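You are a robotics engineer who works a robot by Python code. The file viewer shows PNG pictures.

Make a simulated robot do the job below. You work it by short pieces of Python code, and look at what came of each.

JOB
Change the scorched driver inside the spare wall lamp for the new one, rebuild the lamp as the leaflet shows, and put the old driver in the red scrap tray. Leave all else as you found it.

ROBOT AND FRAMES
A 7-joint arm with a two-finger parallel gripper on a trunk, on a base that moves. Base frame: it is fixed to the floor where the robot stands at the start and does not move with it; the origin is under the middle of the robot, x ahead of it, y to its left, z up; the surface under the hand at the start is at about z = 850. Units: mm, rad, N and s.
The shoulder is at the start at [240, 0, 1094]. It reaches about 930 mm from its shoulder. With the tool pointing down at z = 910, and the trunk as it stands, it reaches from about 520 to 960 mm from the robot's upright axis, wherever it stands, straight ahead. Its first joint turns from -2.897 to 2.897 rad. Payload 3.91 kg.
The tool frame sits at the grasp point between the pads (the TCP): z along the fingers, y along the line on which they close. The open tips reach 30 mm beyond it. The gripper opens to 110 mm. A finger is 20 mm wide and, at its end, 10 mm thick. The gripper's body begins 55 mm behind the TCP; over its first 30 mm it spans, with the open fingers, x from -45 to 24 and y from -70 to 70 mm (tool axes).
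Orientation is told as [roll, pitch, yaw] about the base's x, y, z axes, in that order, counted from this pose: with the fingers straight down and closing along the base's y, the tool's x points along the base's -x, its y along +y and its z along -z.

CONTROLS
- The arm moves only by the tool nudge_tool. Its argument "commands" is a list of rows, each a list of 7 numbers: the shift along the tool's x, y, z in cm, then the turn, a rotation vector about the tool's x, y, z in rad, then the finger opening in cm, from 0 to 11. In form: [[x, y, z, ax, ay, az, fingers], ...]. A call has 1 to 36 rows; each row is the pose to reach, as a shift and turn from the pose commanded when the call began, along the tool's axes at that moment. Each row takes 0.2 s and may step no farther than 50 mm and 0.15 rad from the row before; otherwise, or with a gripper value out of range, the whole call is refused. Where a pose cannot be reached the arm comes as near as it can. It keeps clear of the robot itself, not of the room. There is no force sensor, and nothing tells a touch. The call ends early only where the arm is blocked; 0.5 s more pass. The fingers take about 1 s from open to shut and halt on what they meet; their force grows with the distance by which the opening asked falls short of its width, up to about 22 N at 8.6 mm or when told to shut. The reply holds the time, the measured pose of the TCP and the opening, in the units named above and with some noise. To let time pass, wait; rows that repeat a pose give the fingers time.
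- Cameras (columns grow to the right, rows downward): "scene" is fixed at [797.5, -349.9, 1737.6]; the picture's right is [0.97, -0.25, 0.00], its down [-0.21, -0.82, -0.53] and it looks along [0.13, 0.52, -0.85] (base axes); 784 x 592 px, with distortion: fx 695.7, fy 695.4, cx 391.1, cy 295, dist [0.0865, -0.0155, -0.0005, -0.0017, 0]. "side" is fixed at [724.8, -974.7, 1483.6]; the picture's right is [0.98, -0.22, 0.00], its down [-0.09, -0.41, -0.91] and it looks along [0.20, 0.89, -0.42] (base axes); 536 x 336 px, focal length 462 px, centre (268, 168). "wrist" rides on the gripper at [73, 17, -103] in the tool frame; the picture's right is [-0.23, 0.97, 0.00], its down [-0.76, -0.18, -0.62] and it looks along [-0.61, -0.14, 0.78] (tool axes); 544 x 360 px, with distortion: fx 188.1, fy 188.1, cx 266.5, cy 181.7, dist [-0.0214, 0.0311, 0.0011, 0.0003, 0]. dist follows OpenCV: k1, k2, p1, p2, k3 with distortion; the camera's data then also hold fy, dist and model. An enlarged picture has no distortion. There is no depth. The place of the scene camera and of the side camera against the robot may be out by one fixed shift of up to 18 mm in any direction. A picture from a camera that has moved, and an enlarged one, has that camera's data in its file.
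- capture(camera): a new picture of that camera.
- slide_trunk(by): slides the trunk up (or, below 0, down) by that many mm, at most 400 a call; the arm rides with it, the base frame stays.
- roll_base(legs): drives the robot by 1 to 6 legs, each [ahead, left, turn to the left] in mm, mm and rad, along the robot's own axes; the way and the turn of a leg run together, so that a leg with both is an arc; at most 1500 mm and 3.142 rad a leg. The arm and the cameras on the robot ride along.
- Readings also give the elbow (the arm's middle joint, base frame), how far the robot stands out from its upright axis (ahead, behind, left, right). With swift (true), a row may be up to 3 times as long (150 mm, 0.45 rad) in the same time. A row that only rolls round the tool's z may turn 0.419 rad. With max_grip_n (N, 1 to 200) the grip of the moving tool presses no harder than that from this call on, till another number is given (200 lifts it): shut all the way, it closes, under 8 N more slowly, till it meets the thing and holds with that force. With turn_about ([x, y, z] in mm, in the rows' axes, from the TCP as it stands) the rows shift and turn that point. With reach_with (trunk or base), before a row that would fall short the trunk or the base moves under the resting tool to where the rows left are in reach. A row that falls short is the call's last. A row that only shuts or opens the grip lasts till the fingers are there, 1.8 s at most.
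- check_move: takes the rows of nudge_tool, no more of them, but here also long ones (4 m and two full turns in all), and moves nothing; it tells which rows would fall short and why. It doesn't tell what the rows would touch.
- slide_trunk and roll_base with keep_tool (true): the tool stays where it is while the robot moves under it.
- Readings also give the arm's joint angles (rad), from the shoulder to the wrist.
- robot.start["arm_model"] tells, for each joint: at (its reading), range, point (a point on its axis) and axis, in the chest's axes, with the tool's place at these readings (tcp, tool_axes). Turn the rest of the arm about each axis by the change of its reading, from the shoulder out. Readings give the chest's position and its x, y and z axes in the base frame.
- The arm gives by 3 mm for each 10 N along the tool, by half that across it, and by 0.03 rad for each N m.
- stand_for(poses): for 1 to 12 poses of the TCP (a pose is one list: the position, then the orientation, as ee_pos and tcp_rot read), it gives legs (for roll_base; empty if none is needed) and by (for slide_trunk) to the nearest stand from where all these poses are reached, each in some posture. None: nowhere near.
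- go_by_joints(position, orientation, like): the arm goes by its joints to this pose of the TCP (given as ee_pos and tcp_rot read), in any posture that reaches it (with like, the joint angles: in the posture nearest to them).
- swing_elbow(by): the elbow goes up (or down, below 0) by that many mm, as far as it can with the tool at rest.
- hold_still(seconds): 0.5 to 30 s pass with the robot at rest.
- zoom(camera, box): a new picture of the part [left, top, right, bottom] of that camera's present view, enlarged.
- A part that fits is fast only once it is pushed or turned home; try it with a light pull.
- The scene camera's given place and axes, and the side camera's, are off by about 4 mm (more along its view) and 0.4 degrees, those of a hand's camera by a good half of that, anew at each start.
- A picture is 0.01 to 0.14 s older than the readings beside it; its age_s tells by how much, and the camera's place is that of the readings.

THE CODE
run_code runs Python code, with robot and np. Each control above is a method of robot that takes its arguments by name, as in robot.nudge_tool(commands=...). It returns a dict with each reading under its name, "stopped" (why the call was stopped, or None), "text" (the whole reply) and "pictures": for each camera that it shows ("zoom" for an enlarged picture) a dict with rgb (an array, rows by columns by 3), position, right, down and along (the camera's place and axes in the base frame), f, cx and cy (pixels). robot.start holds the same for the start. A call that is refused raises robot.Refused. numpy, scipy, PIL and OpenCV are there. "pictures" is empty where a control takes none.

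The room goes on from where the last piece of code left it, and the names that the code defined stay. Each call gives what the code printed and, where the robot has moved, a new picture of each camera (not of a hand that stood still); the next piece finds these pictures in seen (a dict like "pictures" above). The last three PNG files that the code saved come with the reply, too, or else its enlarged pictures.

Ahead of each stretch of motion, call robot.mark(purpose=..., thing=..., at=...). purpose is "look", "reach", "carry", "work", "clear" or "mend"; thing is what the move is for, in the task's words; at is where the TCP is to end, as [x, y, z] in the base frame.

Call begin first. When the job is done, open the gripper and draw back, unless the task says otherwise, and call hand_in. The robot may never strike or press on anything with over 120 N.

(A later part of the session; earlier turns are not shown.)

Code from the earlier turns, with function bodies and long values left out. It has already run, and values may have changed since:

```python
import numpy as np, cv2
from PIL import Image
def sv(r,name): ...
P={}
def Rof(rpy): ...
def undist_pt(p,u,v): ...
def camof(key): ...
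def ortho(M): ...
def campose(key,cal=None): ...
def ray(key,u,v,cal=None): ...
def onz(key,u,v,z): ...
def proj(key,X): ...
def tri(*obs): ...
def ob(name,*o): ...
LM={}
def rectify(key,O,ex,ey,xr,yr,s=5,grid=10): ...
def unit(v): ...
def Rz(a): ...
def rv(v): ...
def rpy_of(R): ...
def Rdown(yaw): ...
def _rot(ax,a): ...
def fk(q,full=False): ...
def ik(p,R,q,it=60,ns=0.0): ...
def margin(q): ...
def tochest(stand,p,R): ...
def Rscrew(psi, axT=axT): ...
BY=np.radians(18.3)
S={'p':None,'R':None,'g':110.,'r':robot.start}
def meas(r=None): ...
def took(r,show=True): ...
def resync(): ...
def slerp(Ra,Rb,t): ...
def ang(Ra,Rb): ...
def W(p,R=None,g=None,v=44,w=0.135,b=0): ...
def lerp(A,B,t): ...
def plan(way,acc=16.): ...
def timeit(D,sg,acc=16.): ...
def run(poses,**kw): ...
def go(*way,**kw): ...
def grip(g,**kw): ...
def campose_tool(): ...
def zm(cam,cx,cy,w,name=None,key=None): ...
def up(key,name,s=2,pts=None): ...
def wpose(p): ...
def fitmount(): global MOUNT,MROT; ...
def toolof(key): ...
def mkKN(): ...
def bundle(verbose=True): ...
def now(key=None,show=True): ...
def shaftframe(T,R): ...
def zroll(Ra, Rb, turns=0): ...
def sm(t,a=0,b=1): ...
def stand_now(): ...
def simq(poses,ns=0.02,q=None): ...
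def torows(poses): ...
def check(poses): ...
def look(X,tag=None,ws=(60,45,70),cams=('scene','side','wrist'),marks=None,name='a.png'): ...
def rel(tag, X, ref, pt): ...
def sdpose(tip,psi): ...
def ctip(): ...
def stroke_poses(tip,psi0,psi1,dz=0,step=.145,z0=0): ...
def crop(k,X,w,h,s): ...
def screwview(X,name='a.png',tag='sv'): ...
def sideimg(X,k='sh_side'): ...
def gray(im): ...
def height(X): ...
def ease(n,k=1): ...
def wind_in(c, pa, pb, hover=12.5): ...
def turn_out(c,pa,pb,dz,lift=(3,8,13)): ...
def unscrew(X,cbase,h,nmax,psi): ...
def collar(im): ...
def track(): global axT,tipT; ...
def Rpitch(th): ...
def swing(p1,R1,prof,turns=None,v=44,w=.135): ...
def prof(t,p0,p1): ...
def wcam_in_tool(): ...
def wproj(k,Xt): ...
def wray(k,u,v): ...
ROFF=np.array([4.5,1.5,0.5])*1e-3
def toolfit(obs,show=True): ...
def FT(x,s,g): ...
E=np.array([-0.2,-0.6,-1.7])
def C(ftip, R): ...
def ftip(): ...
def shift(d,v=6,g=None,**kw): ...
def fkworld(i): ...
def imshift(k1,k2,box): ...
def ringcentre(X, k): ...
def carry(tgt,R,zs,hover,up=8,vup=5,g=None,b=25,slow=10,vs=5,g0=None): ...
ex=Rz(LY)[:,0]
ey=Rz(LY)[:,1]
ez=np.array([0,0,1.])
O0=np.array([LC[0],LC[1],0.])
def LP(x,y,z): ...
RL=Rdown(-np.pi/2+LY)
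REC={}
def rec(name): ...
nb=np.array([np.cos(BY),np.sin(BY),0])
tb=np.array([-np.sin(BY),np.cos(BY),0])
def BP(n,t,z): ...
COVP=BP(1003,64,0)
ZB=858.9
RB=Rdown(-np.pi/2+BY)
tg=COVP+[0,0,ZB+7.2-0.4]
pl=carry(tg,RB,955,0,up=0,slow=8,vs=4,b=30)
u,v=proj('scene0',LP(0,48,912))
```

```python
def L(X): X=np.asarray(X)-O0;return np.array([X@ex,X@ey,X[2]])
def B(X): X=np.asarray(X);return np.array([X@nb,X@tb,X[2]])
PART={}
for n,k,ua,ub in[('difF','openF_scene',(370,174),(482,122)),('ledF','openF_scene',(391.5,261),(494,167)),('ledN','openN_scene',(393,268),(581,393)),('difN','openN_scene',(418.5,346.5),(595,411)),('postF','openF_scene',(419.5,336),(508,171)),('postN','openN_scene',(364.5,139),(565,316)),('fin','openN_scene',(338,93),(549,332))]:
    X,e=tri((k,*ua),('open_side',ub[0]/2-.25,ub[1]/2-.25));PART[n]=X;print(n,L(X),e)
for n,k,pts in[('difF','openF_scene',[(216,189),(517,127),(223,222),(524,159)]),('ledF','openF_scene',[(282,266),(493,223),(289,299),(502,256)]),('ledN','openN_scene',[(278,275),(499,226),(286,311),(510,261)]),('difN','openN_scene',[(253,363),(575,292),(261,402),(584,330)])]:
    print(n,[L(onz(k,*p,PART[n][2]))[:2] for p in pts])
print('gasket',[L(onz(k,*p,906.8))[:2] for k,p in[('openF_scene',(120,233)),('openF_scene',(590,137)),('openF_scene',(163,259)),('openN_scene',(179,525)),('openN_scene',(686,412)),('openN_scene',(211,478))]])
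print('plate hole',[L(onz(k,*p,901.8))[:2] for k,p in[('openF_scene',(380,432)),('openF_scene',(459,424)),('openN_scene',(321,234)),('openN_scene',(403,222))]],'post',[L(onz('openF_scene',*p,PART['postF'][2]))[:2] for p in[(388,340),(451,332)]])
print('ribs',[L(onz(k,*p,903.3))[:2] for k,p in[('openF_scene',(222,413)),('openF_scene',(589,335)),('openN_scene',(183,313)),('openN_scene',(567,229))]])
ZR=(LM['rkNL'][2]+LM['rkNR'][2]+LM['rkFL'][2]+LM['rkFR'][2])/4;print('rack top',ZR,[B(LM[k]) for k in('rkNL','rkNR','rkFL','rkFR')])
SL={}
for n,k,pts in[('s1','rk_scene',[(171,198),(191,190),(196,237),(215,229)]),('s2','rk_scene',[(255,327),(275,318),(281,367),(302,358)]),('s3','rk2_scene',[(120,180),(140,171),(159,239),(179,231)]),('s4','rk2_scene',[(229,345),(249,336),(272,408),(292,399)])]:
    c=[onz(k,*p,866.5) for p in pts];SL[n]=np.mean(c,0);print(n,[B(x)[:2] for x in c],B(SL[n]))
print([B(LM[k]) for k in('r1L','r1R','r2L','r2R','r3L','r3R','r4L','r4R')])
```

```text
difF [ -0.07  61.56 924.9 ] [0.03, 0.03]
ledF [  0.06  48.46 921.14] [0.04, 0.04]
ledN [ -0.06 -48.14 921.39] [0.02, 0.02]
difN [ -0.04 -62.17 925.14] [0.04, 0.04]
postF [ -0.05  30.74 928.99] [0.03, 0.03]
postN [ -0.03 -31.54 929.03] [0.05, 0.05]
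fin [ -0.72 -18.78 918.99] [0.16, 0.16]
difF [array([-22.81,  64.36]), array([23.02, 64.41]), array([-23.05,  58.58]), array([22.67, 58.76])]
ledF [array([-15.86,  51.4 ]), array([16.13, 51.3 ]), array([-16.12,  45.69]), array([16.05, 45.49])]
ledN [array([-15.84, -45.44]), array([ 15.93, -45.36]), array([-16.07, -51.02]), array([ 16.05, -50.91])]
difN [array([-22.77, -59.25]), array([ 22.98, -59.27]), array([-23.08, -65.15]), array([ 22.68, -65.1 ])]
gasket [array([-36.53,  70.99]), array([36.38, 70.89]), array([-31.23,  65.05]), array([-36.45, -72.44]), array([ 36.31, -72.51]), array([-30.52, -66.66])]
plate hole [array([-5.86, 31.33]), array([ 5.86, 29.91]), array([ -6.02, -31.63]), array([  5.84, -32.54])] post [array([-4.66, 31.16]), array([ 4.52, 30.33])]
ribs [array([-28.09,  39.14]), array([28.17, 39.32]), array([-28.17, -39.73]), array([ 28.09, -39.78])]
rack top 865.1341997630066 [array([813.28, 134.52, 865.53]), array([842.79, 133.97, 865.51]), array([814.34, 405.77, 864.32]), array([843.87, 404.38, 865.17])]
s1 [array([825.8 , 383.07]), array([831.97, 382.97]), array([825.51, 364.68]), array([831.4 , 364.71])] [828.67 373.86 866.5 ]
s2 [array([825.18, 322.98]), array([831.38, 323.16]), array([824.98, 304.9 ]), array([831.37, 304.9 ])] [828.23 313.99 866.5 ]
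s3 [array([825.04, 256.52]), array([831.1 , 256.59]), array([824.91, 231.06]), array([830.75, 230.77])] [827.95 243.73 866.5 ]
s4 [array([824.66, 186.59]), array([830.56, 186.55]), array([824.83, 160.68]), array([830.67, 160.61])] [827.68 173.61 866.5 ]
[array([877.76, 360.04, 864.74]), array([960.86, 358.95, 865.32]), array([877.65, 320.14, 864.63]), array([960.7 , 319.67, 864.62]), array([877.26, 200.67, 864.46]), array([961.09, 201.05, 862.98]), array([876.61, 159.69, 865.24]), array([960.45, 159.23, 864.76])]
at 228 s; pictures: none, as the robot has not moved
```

```python
robot.mark(purpose='clear',thing='cover',at=(S['p']+[0,0,30]).tolist())
grip(88)
tg=LP(0,-0.8,903.2)
robot.mark(purpose='reach',thing='gasket',at=C(tg,RL)[0].tolist())
pl=carry(tg,RL,950,0,up=18,vup=16,slow=8,vs=5,b=20)
print(np.array([np.r_[L(p+R@[0,0,30]),g] for p,R,g in pl]))
run(pl)
def tips(g=None):
    g=S['r']['grip_width'] if g is None else g
    return [S['p']+E+rv(ROFF)@S['R']@FT(x,s,g) for x in(-1,1) for s in(-1,1)]
def wz(key,box=[136,10,408,190]):
    P[key]=robot.zoom(camera='wrist',box=box)['pictures']['zoom'];return key
def wmark(key,Xs,name='c.png',s=2,T=None,R=None):
    T=S['p']+E if T is None else T;R=rv(ROFF)@S['R'] if R is None else R
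    im=cv2.resize(P[key]['rgb'],None,fx=s,fy=s,interpolation=cv2.INTER_CUBIC)
    for X in Xs:
        u,v=(wproj(key,R.T@(np.asarray(X)-T))+.5)*s-.5
        if abs(u)<5000 and abs(v)<5000: cv2.circle(im,(int(round(u*8)),int(round(v*8))),16,(0,255,0),-1,cv2.LINE_AA,3)
    Image.fromarray(im).save(name)
u,v=proj('side0',LP(0,0,908));zm('side',u,v,60,None,'gk_side');up('gk_side','b.png',2,tips())
wmark(wz('gk_wrist'),[PART['postF'],PART['postN'],LP(-36.5,70.95,906.8),LP(36.4,70.95,906.8),PART['difF'],PART['ledF']])
```

```text
t 228.5 p [931.2 375.6 895.4] rot [0.001, 0.0, -1.257] g 87.7 q [-0.84  1.49  1.57  1.82 -1.49 -1.59  0.59] err [-1.18 -0.7  -2.  ] [ 4.82  0.54 -5.1 ] chestz 1128.0 
[[ 15.98 303.54 873.32  88.  ]
 [ 15.98 303.54 888.28  88.  ]
 [ 15.98 303.54 911.53  88.  ]
 [ 15.92 302.42 940.05  88.  ]
 [ 14.43 273.52 951.7   88.  ]
 [ 12.26 231.75 951.7   88.  ]
 [ 10.09 189.82 951.7   88.  ]
 [  7.92 147.88 951.7   88.  ]
 [  5.75 105.95 951.7   88.  ]
 [  3.58  64.06 951.7   88.  ]
 [  1.76  29.08 951.67  88.  ]
 [  0.55   5.76 945.54  88.  ]
 [  0.24  -0.33 925.56  88.  ]
 [  0.24  -0.33 913.56  88.  ]
 [  0.24  -0.33 908.67  88.  ]
 [  0.24  -0.33 904.9   88.  ]]
t 232.2 p [912.9  72.  932. ] rot [0.004, 0.0, -1.582] g 87.7 q [-0.22  1.57  1.53  1.82 -1.57 -1.61  0.29] err [ 0.21 -0.65 -2.9 ] [ 4.45 -2.5   2.31] chestz 1124.7
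at 232 s; pictures: scene, wrist, side, b.png, c.png
```

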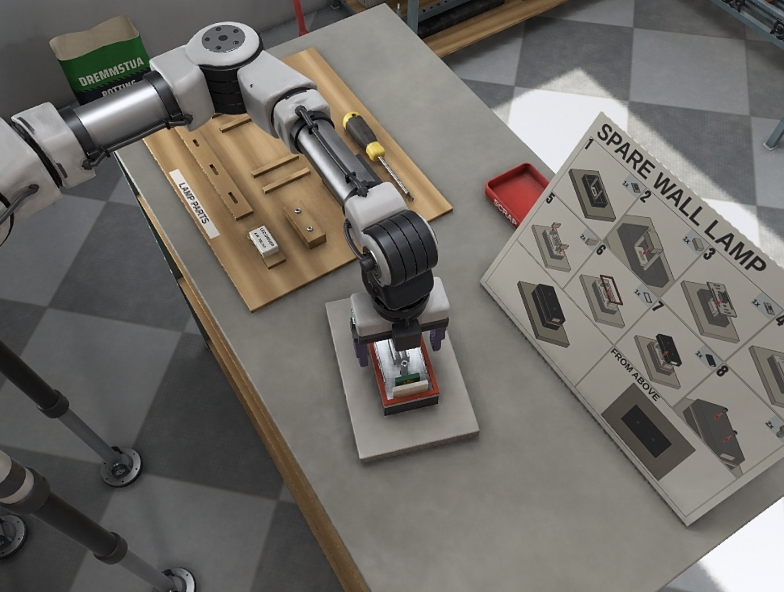

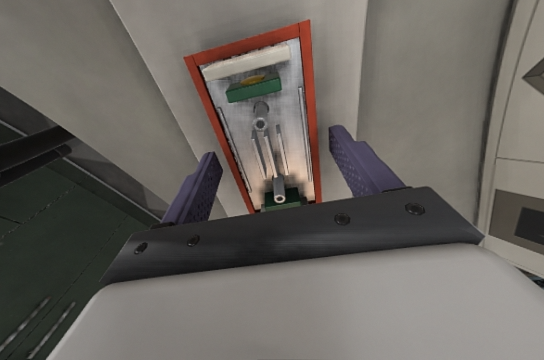

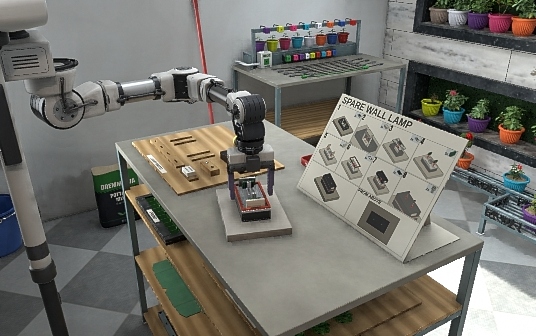

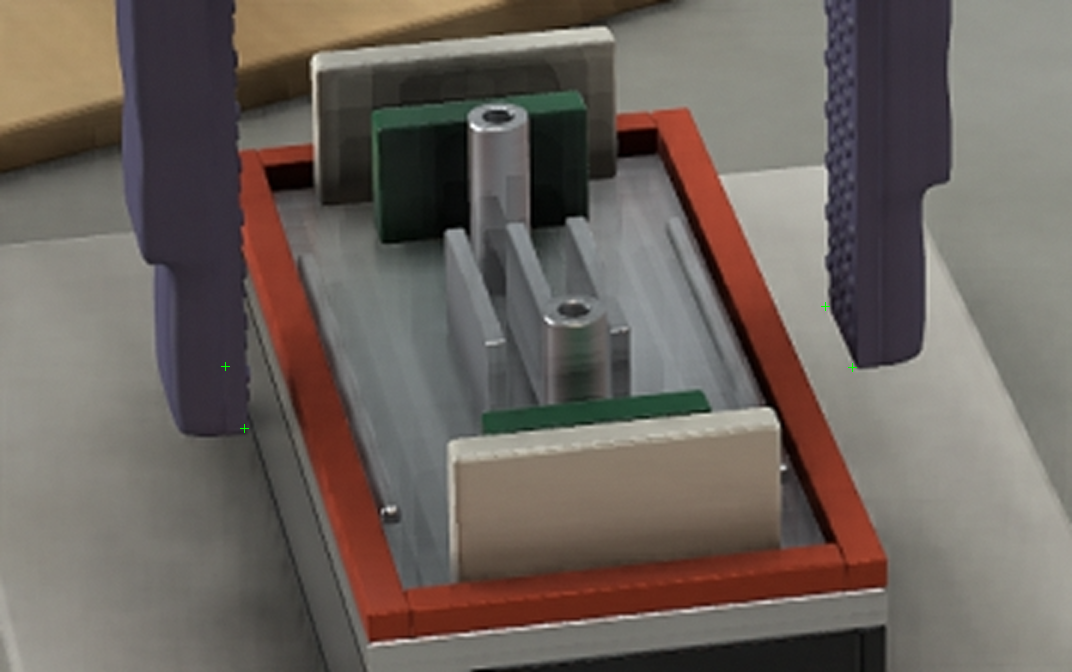

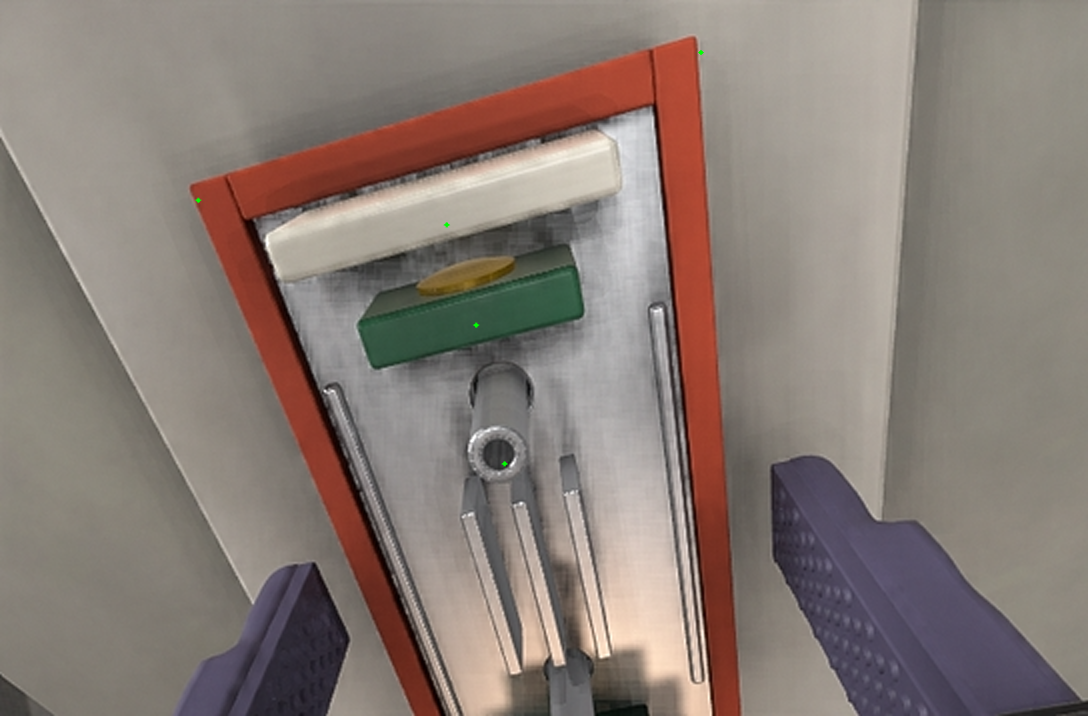

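```python
u,v=proj('scene0',LP(0,-5,905));zm('scene',u,v,110,None,'gk_scene');up('gk_scene','a.png',1,tips())
def h2(u,v): return ((u+.5)/2-.5,(v+.5)/2-.5)
g=87.8
obs=[('gk_side',*h2(247,431),FT(-1,-1,g)),('gk_side',*h2(859,368),FT(-1,1,g)),('gk_wrist',*h2(497,454),PART['postF']),('gk_wrist',*h2(190,185),LP(-36.5,70.95,906.8)),('gk_wrist',*h2(695,36),LP(36.4,70.95,906.8))]
T,R=toolfit(obs);print(L(T+R@[0,0,30]))
print([proj('gk_scene',X) for X in tips()])
```

```text
fit err [ 0.28 -2.34 -1.22] [3.37 1.49 0.99] tip err [ 0.24 -2.24 -1.22] res [ 0.3 -0.1 -0.1  0.1  0.2 -0.3 -0.   0.2  0.1  0. ]
[  0.5   -2.57 903.68]
[array([165.09, 374.9 ]), array([629.75, 274.66]), array([142.95, 285.62]), array([602.99, 187.5 ])]
at 232 s; pictures: a.png
```

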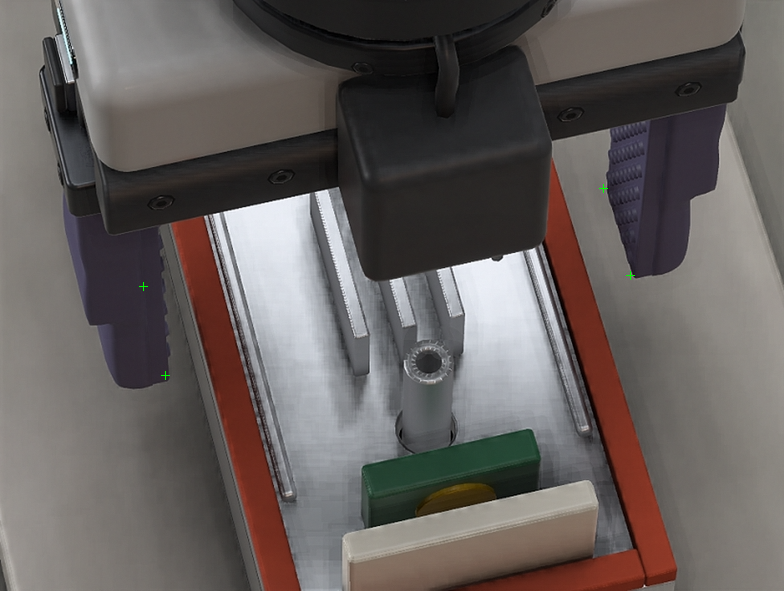

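```python
p1=S['p']+[0,0,-0.6]
run([(p1,S['R'],88.),(p1,S['R'],0.)],max_grip_n=12)
rec('gasket0')
wmark('gasket0_wrist',[PART['postF'],LP(-36.5,70.95,906.8),LP(36.4,70.95,906.8),PART['difF'],PART['ledF']],s=1)
RAIL_G=BP(919.2,339.7,865.0);RAIL_P=BP(918.9,180.1,865.0)
robot.mark(purpose='carry',thing='gasket to the far rails',at=(RAIL_G+[0,0,31]).tolist())
go(W(S['p']+[0,0,8],S['R'],v=3))
u,v=proj('side0',LP(0,0,908));zm('side',u,v,60,'b.png','gk2_side');
```

```text
t 233.6 p [911.5  71.6 931.6] rot [0.004, 0.0, -1.582] g 72.6 q [-0.22  1.56  1.53  1.82 -1.57 -1.61  0.29] err [-1.19 -1.05 -2.7 ] [ 4.45 -2.5   2.31] chestz 1124.7 
t 234.6 p [911.9  72.2 940.8] rot [0.005, 0.0, -1.582] g 72.2 q [-0.22  1.57  1.52  1.82 -1.58 -1.62  0.29] err [-0.79 -0.45 -1.5 ] [ 4.44 -3.5   2.31] chestz 1124.7
at 235 s; pictures: scene, wrist, side, c.png, b.png
```

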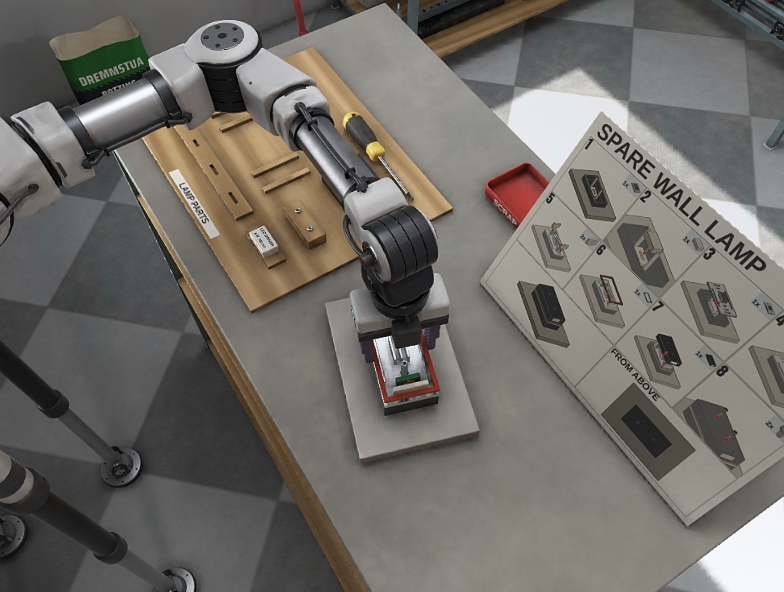

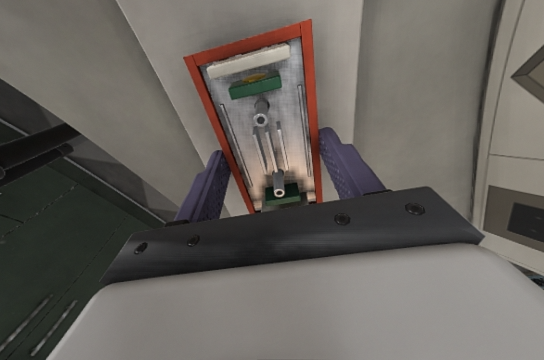

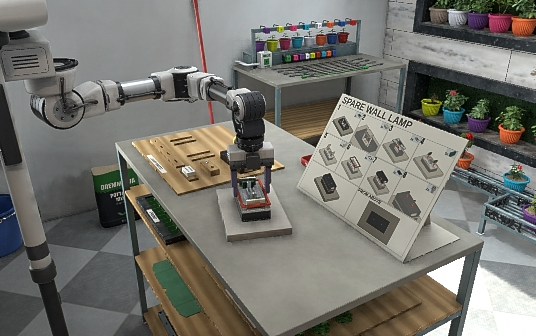

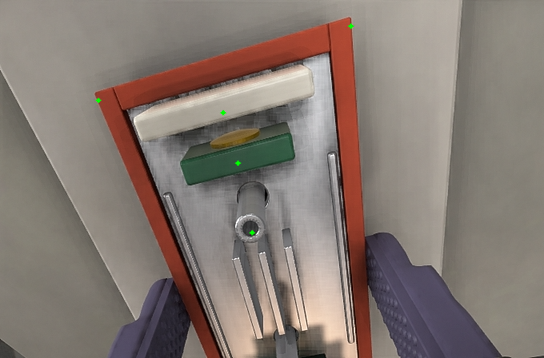

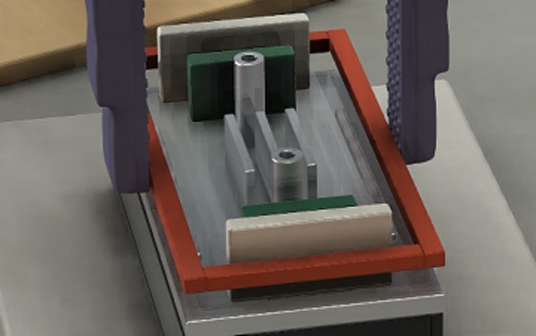

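```python
tg=RAIL_G+[0,0,1.0]
pl=carry(tg,RB,958,0,up=24,vup=8,slow=8,vs=4,b=20)
print(np.array([np.r_[L(p+R@[0,0,30]),g] for p,R,g in pl])[[0,1,2,3,4,5,6,-6,-5,-4,-3,-2,-1]])
run(pl)
rec('gasket1')
u,v=proj('side0',RAIL_G);zm('side',u,v,70,None,'g1r_side');up('g1r_side','b.png',2,tips())
wmark(wz('g1r_wrist'),[LM['r1L'],LM['r1R'],LM['r2L'],LM['r2R'],SL['s1'],SL['s2']],s=1)
```

```text
[[   0.24   -0.33  917.54    0.  ]
 [   0.24   -0.33  925.27    0.  ]
 [   0.24   -0.33  933.      0.  ]
 [   0.2    -0.21  942.72    0.  ]
 [  -2.9    10.66  958.51    0.  ]
 [ -11.9    42.18  959.7     0.  ]
 [ -23.44   82.55  959.7     0.  ]
 [-153.19  536.81  922.26    0.  ]
 [-153.19  536.81  899.07    0.  ]
 [-153.19  536.81  881.04    0.  ]
 [-153.19  536.81  874.43    0.  ]
 [-153.19  536.81  870.57    0.  ]
 [-153.19  536.81  867.7     0.  ]]
t 240.1 p [765.3 611.7 898.6] rot [0.001, -0.005, -1.255] g 72.2 q [-1.48  1.47  1.55  1.9  -1.49 -1.62  1.15] err [-0.95 -0.04  0.9 ] [ 0.06 -1.02 -3.09] chestz 1120.8
at 240 s; pictures: scene, wrist, side, b.png, c.png
```

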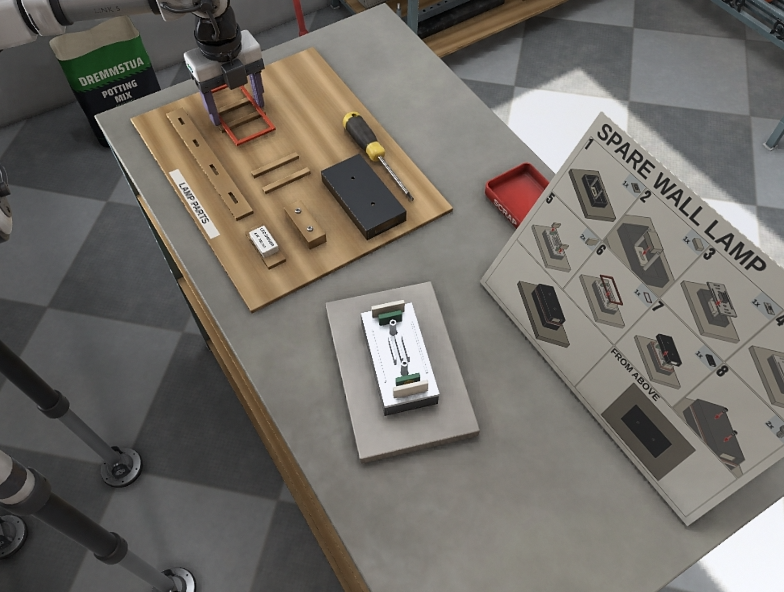

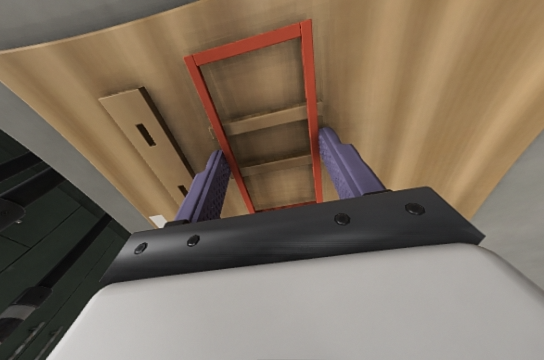

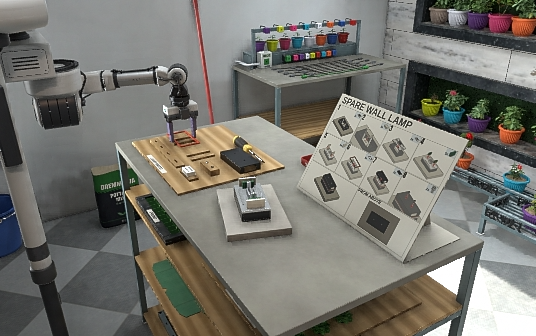

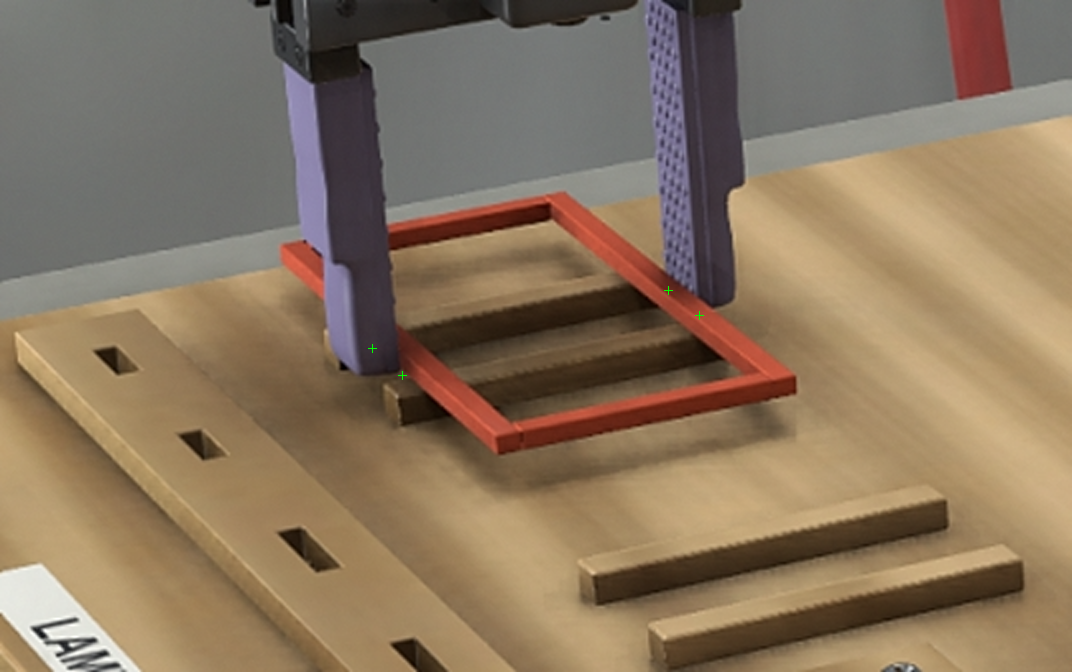

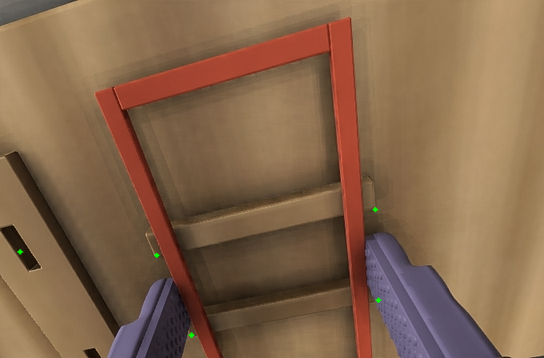

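```python
robot.mark(purpose='clear',thing='gasket',at=(S['p']+[0,0,30]).tolist())
grip(84)
tg=LP(0,61.6+1.0,908)
robot.mark(purpose='reach',thing='far diffuser',at=C(tg,RL)[0].tolist())
pl=carry(tg,RL,945,0,up=10,vup=14,slow=8,vs=5,b=18,g=60)
print(np.array([np.r_[L(p+R@[0,0,30]),g] for p,R,g in pl])[-7:])
run(pl)
wmark(wz('d_wrist'),[PART['postF'],PART['difF'],PART['ledF']],s=2)
u,v=proj('side0',RAIL_G);zm('side',u,v,70,'b.png');
```

```text
t 240.9 p [765.4 611.7 898.4] rot [0.001, -0.005, -1.255] g 84.3 q [-1.48  1.47  1.55  1.9  -1.48 -1.62  1.15] err [-0.85 -0.04  0.7 ] [ 0.06 -1.02 -3.09] chestz 1120.8 
[[-24.14 138.33 946.7   60.  ]
 [-12.17 101.38 946.7   60.  ]
 [ -3.7   75.22 945.08  60.  ]
 [  0.24  63.07 930.2   60.  ]
 [  0.24  63.07 918.33  60.  ]
 [  0.24  63.07 913.46  60.  ]
 [  0.24  63.07 909.7   60.  ]]
t 245.3 p [914.1 135.8 937.9] rot [0.0, 0.0, -1.585] g 60.4 q [-0.38  1.6   1.53  1.88 -1.61 -1.59  0.39] err [ 0.59 -0.25 -1.8 ] [ 4.5  1.5 -0.7] chestz 1120.6
at 245 s; pictures: scene, wrist, side, c.png, b.png
```

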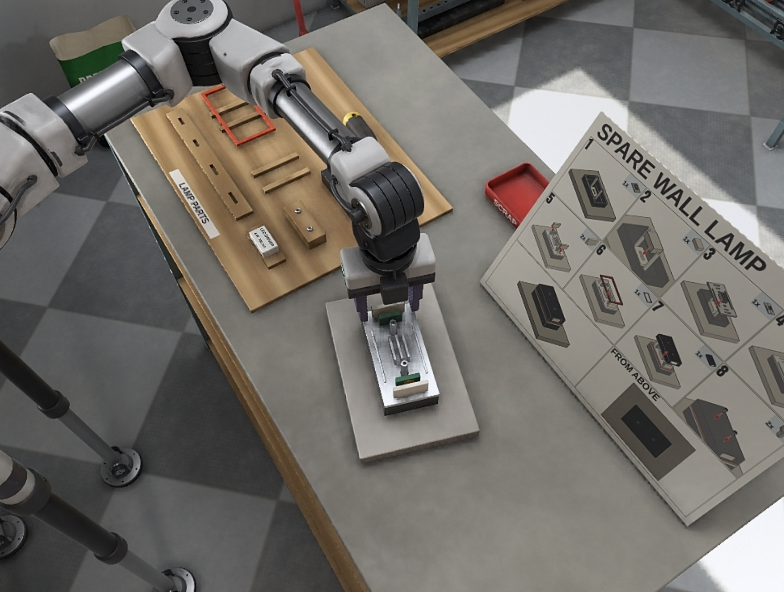

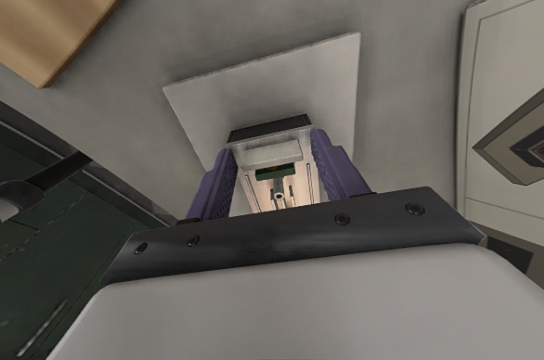

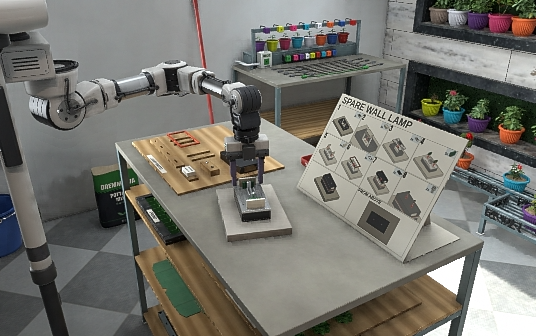

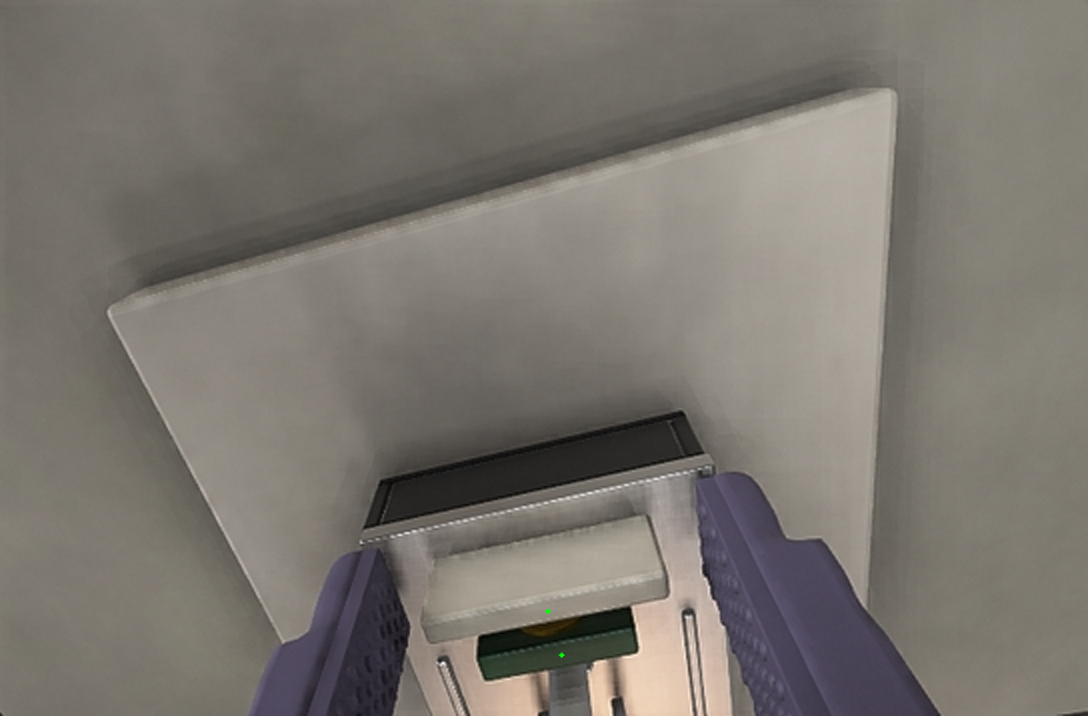

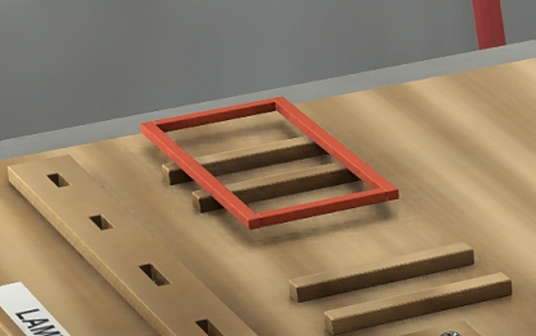

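```python
def rec(name,box=[205,105,341,195]):
    REC[name]=(S['p'].copy(),S['R'].copy(),S['r']['grip_width']);wz(name+'_wrist',box)
run([(S['p']+[-.4,0,0],S['R'],0.)],max_grip_n=200)
rec('difF0')
u,v=proj('side0',LP(0,30,908));zm('side',u,v,60,None,'difF0_side')
u,v=proj('scene0',LP(0,61,910));zm('scene',u,v,90,None,'difF0_scene')
robot.mark(purpose='work',thing='far diffuser: pull it out',at=(S['p']+[0,0,20]).tolist())
go(W(S['p']+[0,0,5],S['R'],v=1.5))
rec('t');u,v=proj('side0',LP(0,30,908));zm('side',u,v,60,None,'t_side')
Image.fromarray(np.vstack([np.hstack([P['difF0_wrist']['rgb'][:358,:536],P['t_wrist']['rgb'][:358,:536]]),np.hstack([P['difF0_side']['rgb'],P['t_side']['rgb']])])).save('a.png')
```

```text
t 246.4 p [914.  135.9 938. ] rot [0.0, 0.0, -1.585] g 45.1 q [-0.38  1.6   1.53  1.88 -1.61 -1.59  0.39] err [ 0.89 -0.15 -1.7 ] [ 4.5  1.5 -0.7] chestz 1120.6 
t 247.4 p [913.2 136.2 942.8] rot [0.0, 0.0, -1.585] g 45.1 q [-0.38  1.61  1.52  1.88 -1.62 -1.6   0.39] err [ 0.09  0.15 -1.9 ] [ 4.5  1.5 -0.7] chestz 1120.6
at 247 s; pictures: scene, wrist, side, a.png
```

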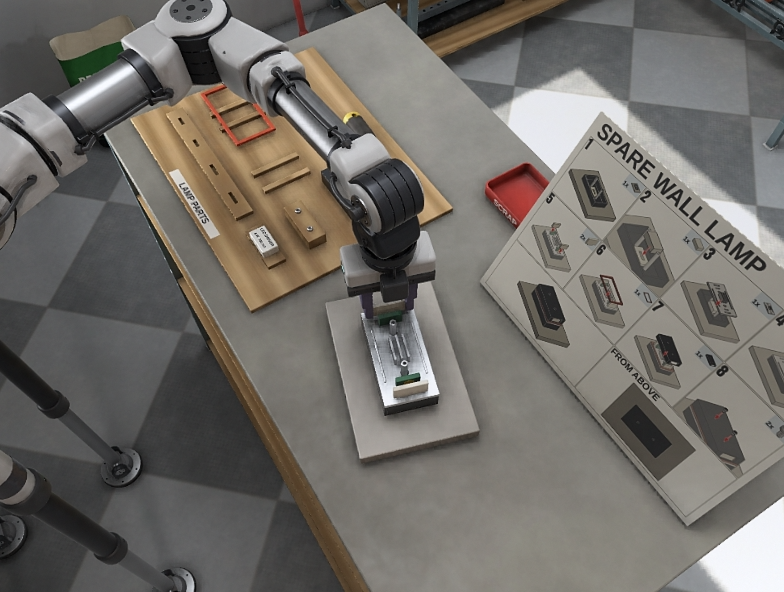

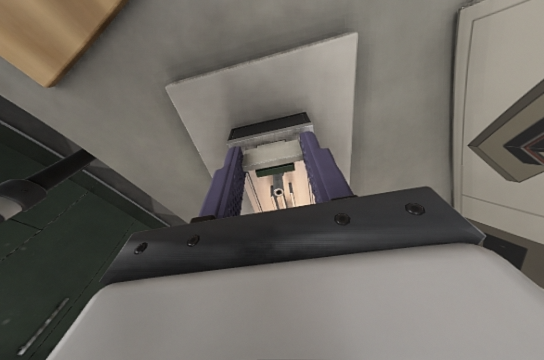

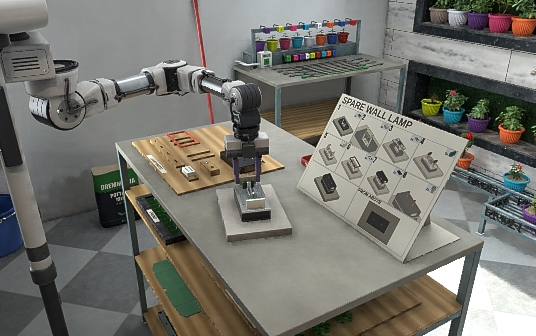

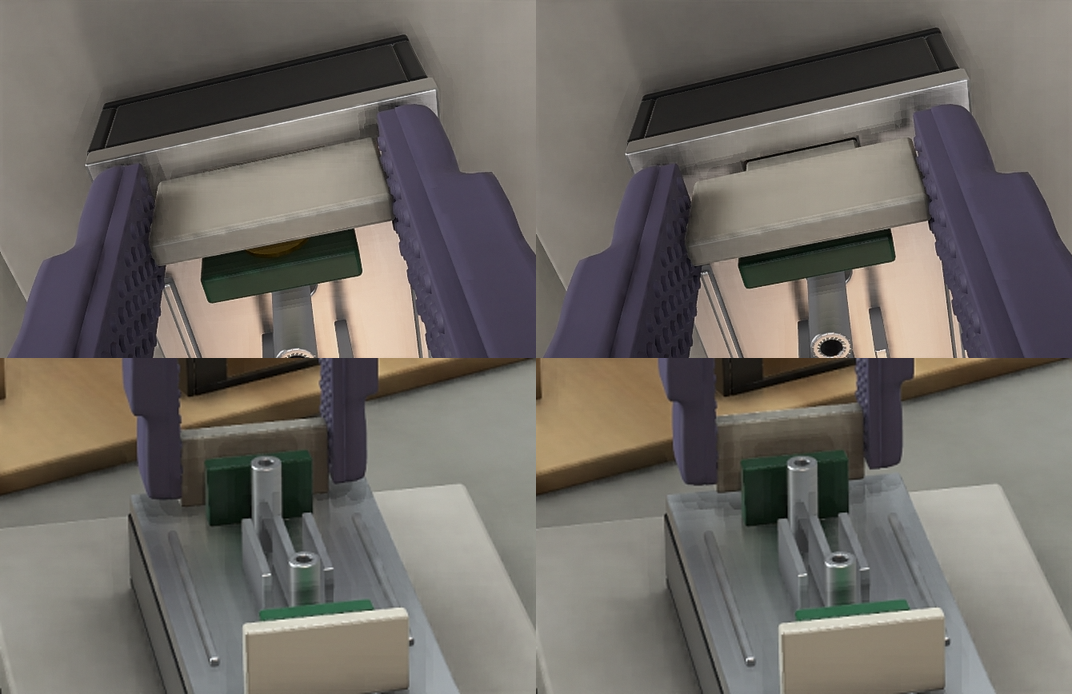

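```python
RK=Rdown(BY)
for n,k,pts in[('s1','rk_scene',[(171,198),(191,190),(196,237),(215,229)]),('s2','rk_scene',[(255,327),(275,318),(281,367),(302,358)]),('s3','rk2_scene',[(120,180),(140,171),(159,239),(179,231)]),('s4','rk2_scene',[(229,345),(249,336),(272,408),(292,399)])]:
    SL[n]=np.mean([onz(k,*p,866.0) for p in pts],0)
tg=SL['s3']+[0,0,6]
pl=carry(tg,RK,955,13,up=8,vup=6,slow=6,vs=5,b=20)
print(len(pl));Q=simq(pl,ns=.1);print(Q[-1])
robot.mark(purpose='carry',thing='far diffuser to the rack',at=C(tg,RK)[0].tolist())
run(pl)
def slotpts(c,l,w=6.2): return [c+nb*x*w/2+tb*y*l/2 for x in(-1,1) for y in(-1,1)]
wmark(wz('r_wrist',[205,95,341,185]),slotpts(SL['s3'],25.8),s=2)
u,v=proj('side0',SL['s3']+[0,0,15]);zm('side',u,v,40,None,'r_side');up('r_side','b.png',2,tips()+slotpts(SL['s3'],25.8))
u,v=proj('scene0',SL['s3']+[0,0,15]);zm('scene',u,v,70,None,'r_scene');up('r_scene','a.png',1,tips()+slotpts(SL['s3'],25.8));
```

```text
22
[-1.58  1.64  1.6   2.32 -1.61 -1.5  -0.74  0.  ]
t 252.2 p [708.7 491.6 916.5] rot [-0.002, 0.003, 0.321] g 45.1 q [-1.58  1.56  1.56  2.32 -1.57 -1.58 -0.75] err [-1.   -0.86 -0.2 ] [1.66 3.72 2.1 ] chestz 1119.6
at 252 s; pictures: scene, wrist, side, c.png, b.png, a.png
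```

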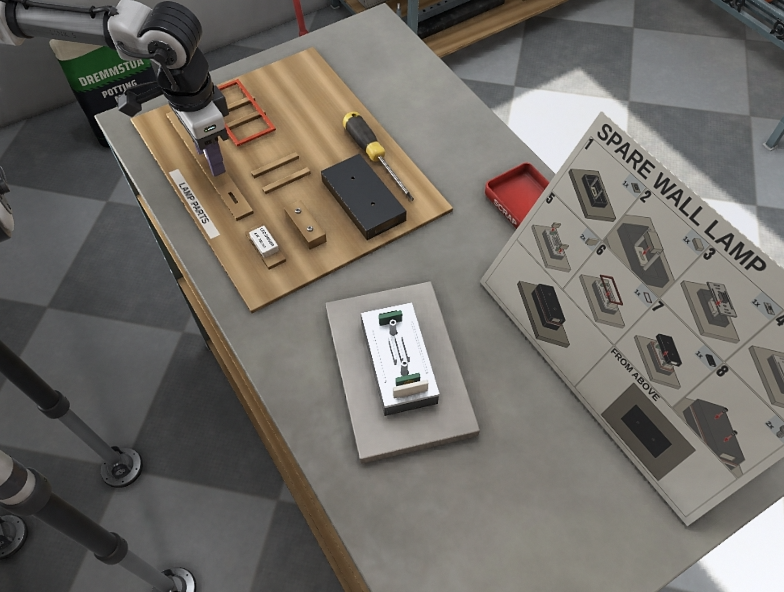

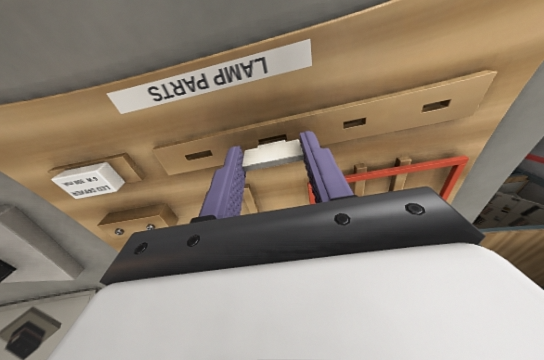

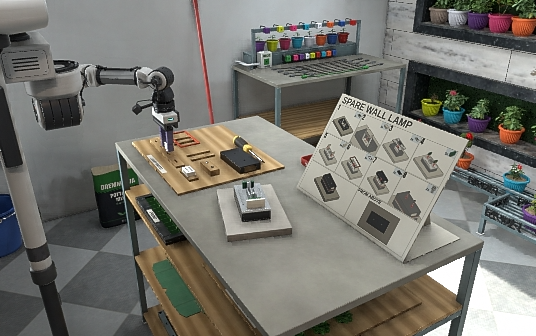

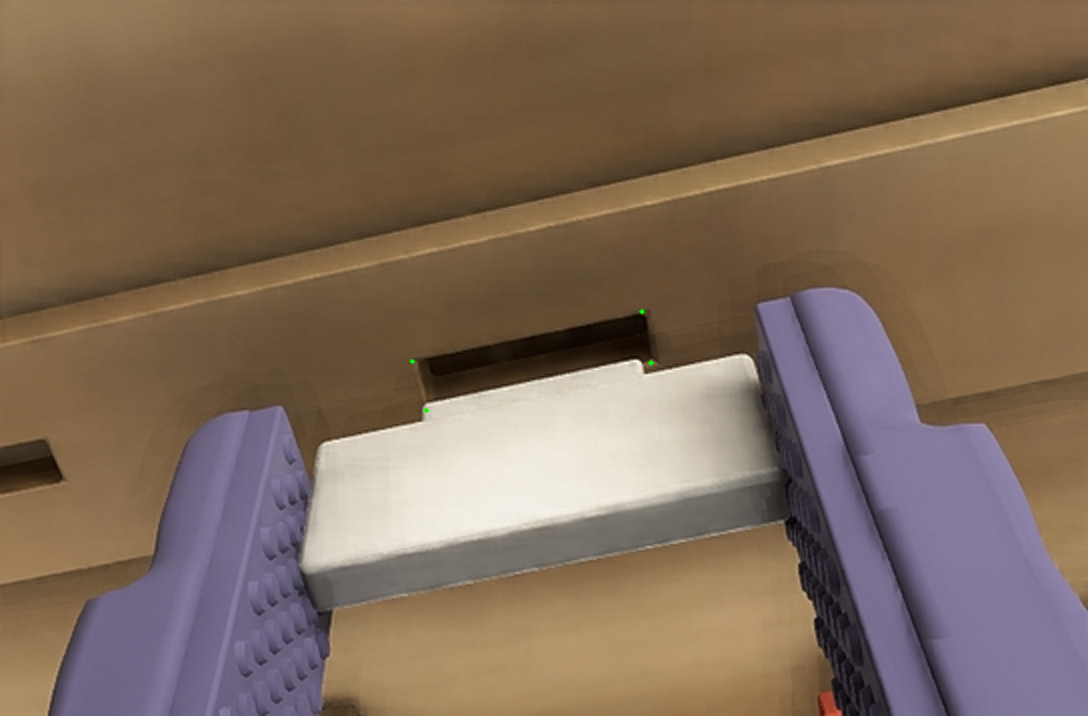

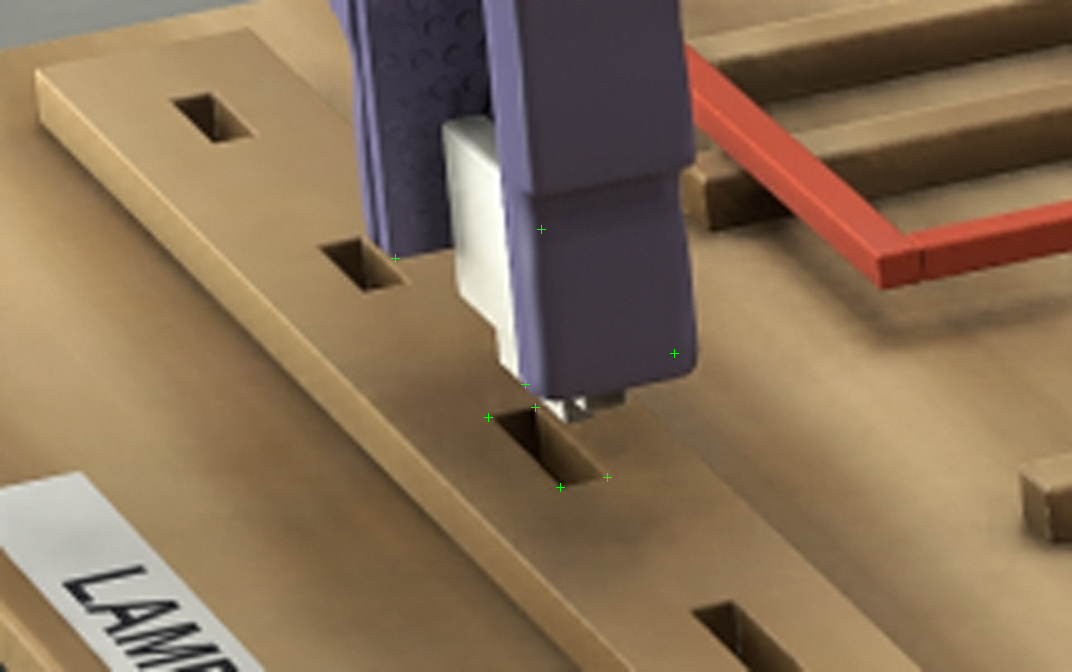

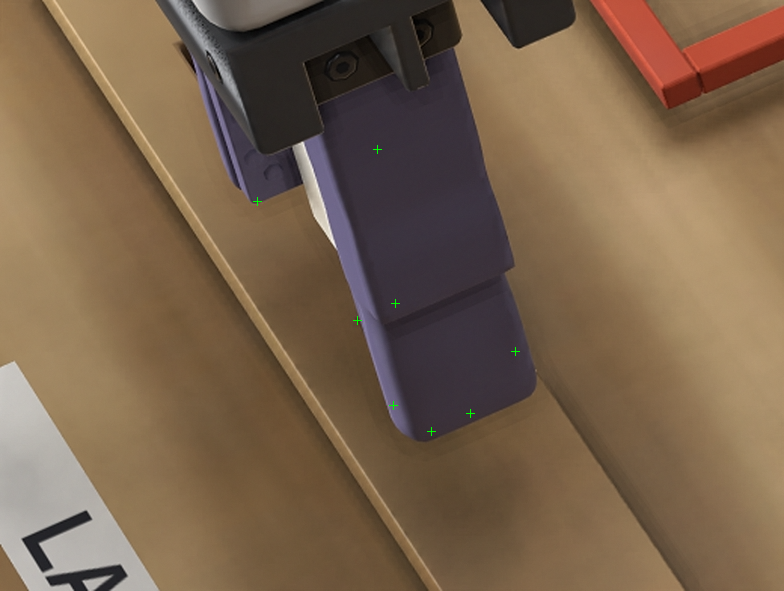

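```python
def tri2(obs,T,R):
    A=np.zeros((3,3));b=np.zeros(3);Rr=[]
    for k,u,v in obs:
        if camof(k)=='wrist': o,d=wray(k,u,v);o=T+R@o;d=R@d
        else: o,d=ray(k,u,v)
        M=np.eye(3)-np.outer(d,d);A+=M;b+=M@o;Rr.append((M,o))
    X=np.linalg.solve(A,b);return X,[round(float(np.linalg.norm(M@(X-o))),2) for M,o in Rr]
def wonz(k,u,v,z,T,R):
    o,d=wray(k,u,v);o=T+R@o;d=R@d;return o+d*(z-o[2])/d[2]
sc=[tri(('r_side',*h2(*a_)),('rk2_scene',*b_)) for a_,b_ in[((491,417),(120,180)),((535,408),(140,171)),((560,487),(159,239)),((603,478),(179,231))]]
for X,e in sc: print(B(X),e)
g=45.1
T,R=toolfit([('r_side',*h2(391,259),FT(1,1,g)),('r_scene',252,203,FT(1,1,g)),('r_wrist',*h2(419,358),sc[2][0]),('r_wrist',*h2(647,312),sc[0][0])])
for a_,b_ in[((423,403),(563,422)),((641,359),(500,362)),((751,353),(458,292))]:
    X,e=tri2([('r_wrist',*h2(*a_)),('r_side',*h2(*b_))],T,R);print(B(X),e,R.T@(X-T))
print(B(onz('r_side',*h2(592,415),874)),B(onz('r_side',*h2(563,422),874)))
```

```text
[825.19 256.88 866.08] [0.07, 0.07]
[831.2  257.21 865.87] [0.04, 0.04]
[825.07 231.62 865.88] [0.04, 0.04]
[830.77 231.37 865.92] [0.12, 0.12]
fit err [-0.55 -1.28 -1.12] [ 4.14 -0.69  2.67] tip err [-0.53 -1.16 -1.12] res [ 0.2 -0.3  0.3 -0.1  0.3  0.3 -0.2  0.3]
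[826.2  231.85 874.24] [0.19, 0.19] [  1.41 -11.77  41.35]
[826.59 255.55 873.72] [0.12, 0.12] [ 0.97 11.93 41.85]
[825.56 266.53 879.55] [0.14, 0.14] [ 1.97 22.9  36.01]
[830.49 232.84 874.  ] [826.61 232.58 874.  ]
at 252 s; pictures: none, as the robot has not moved
```

```python
def insert(d,dz,steps=None,**kw):
    # sideways correction d first, on the way down; dz>0 down
    p0=S['p'].copy();d=np.array([d[0],d[1],0.])
    n=max(3,int(np.ceil(dz/3.0))+1);zs=ease(n,1)*dz
    return run([(p0+d*min(1,(i+1)/1.5)-[0,0,z],S['R'],S['g']) for i,z in enumerate(zs)],**kw)
insert(-.35*nb+.55*tb,13.7)
rec('difF1')
u,v=proj('side0',SL['s3']+[0,0,15]);zm('side',u,v,40,None,'t_side')
Image.fromarray(np.vstack([np.hstack([P['difF0_wrist']['rgb'][:336,:536],P['difF1_wrist']['rgb'][:336,:536]]),np.hstack([P['r_side']['rgb'],P['t_side']['rgb']])])).save('a.png')
```

```text
t 253.7 p [707.6 492.3 903.6] rot [0.0, 0.003, 0.321] g 45.1 q [-1.59  1.54  1.59  2.32 -1.54 -1.57 -0.74] err [-1.59 -0.57  0.6 ] [3.56 4.35 2.1 ] chestz 1119.6
at 254 s; pictures: scene, wrist, side, a.png
```

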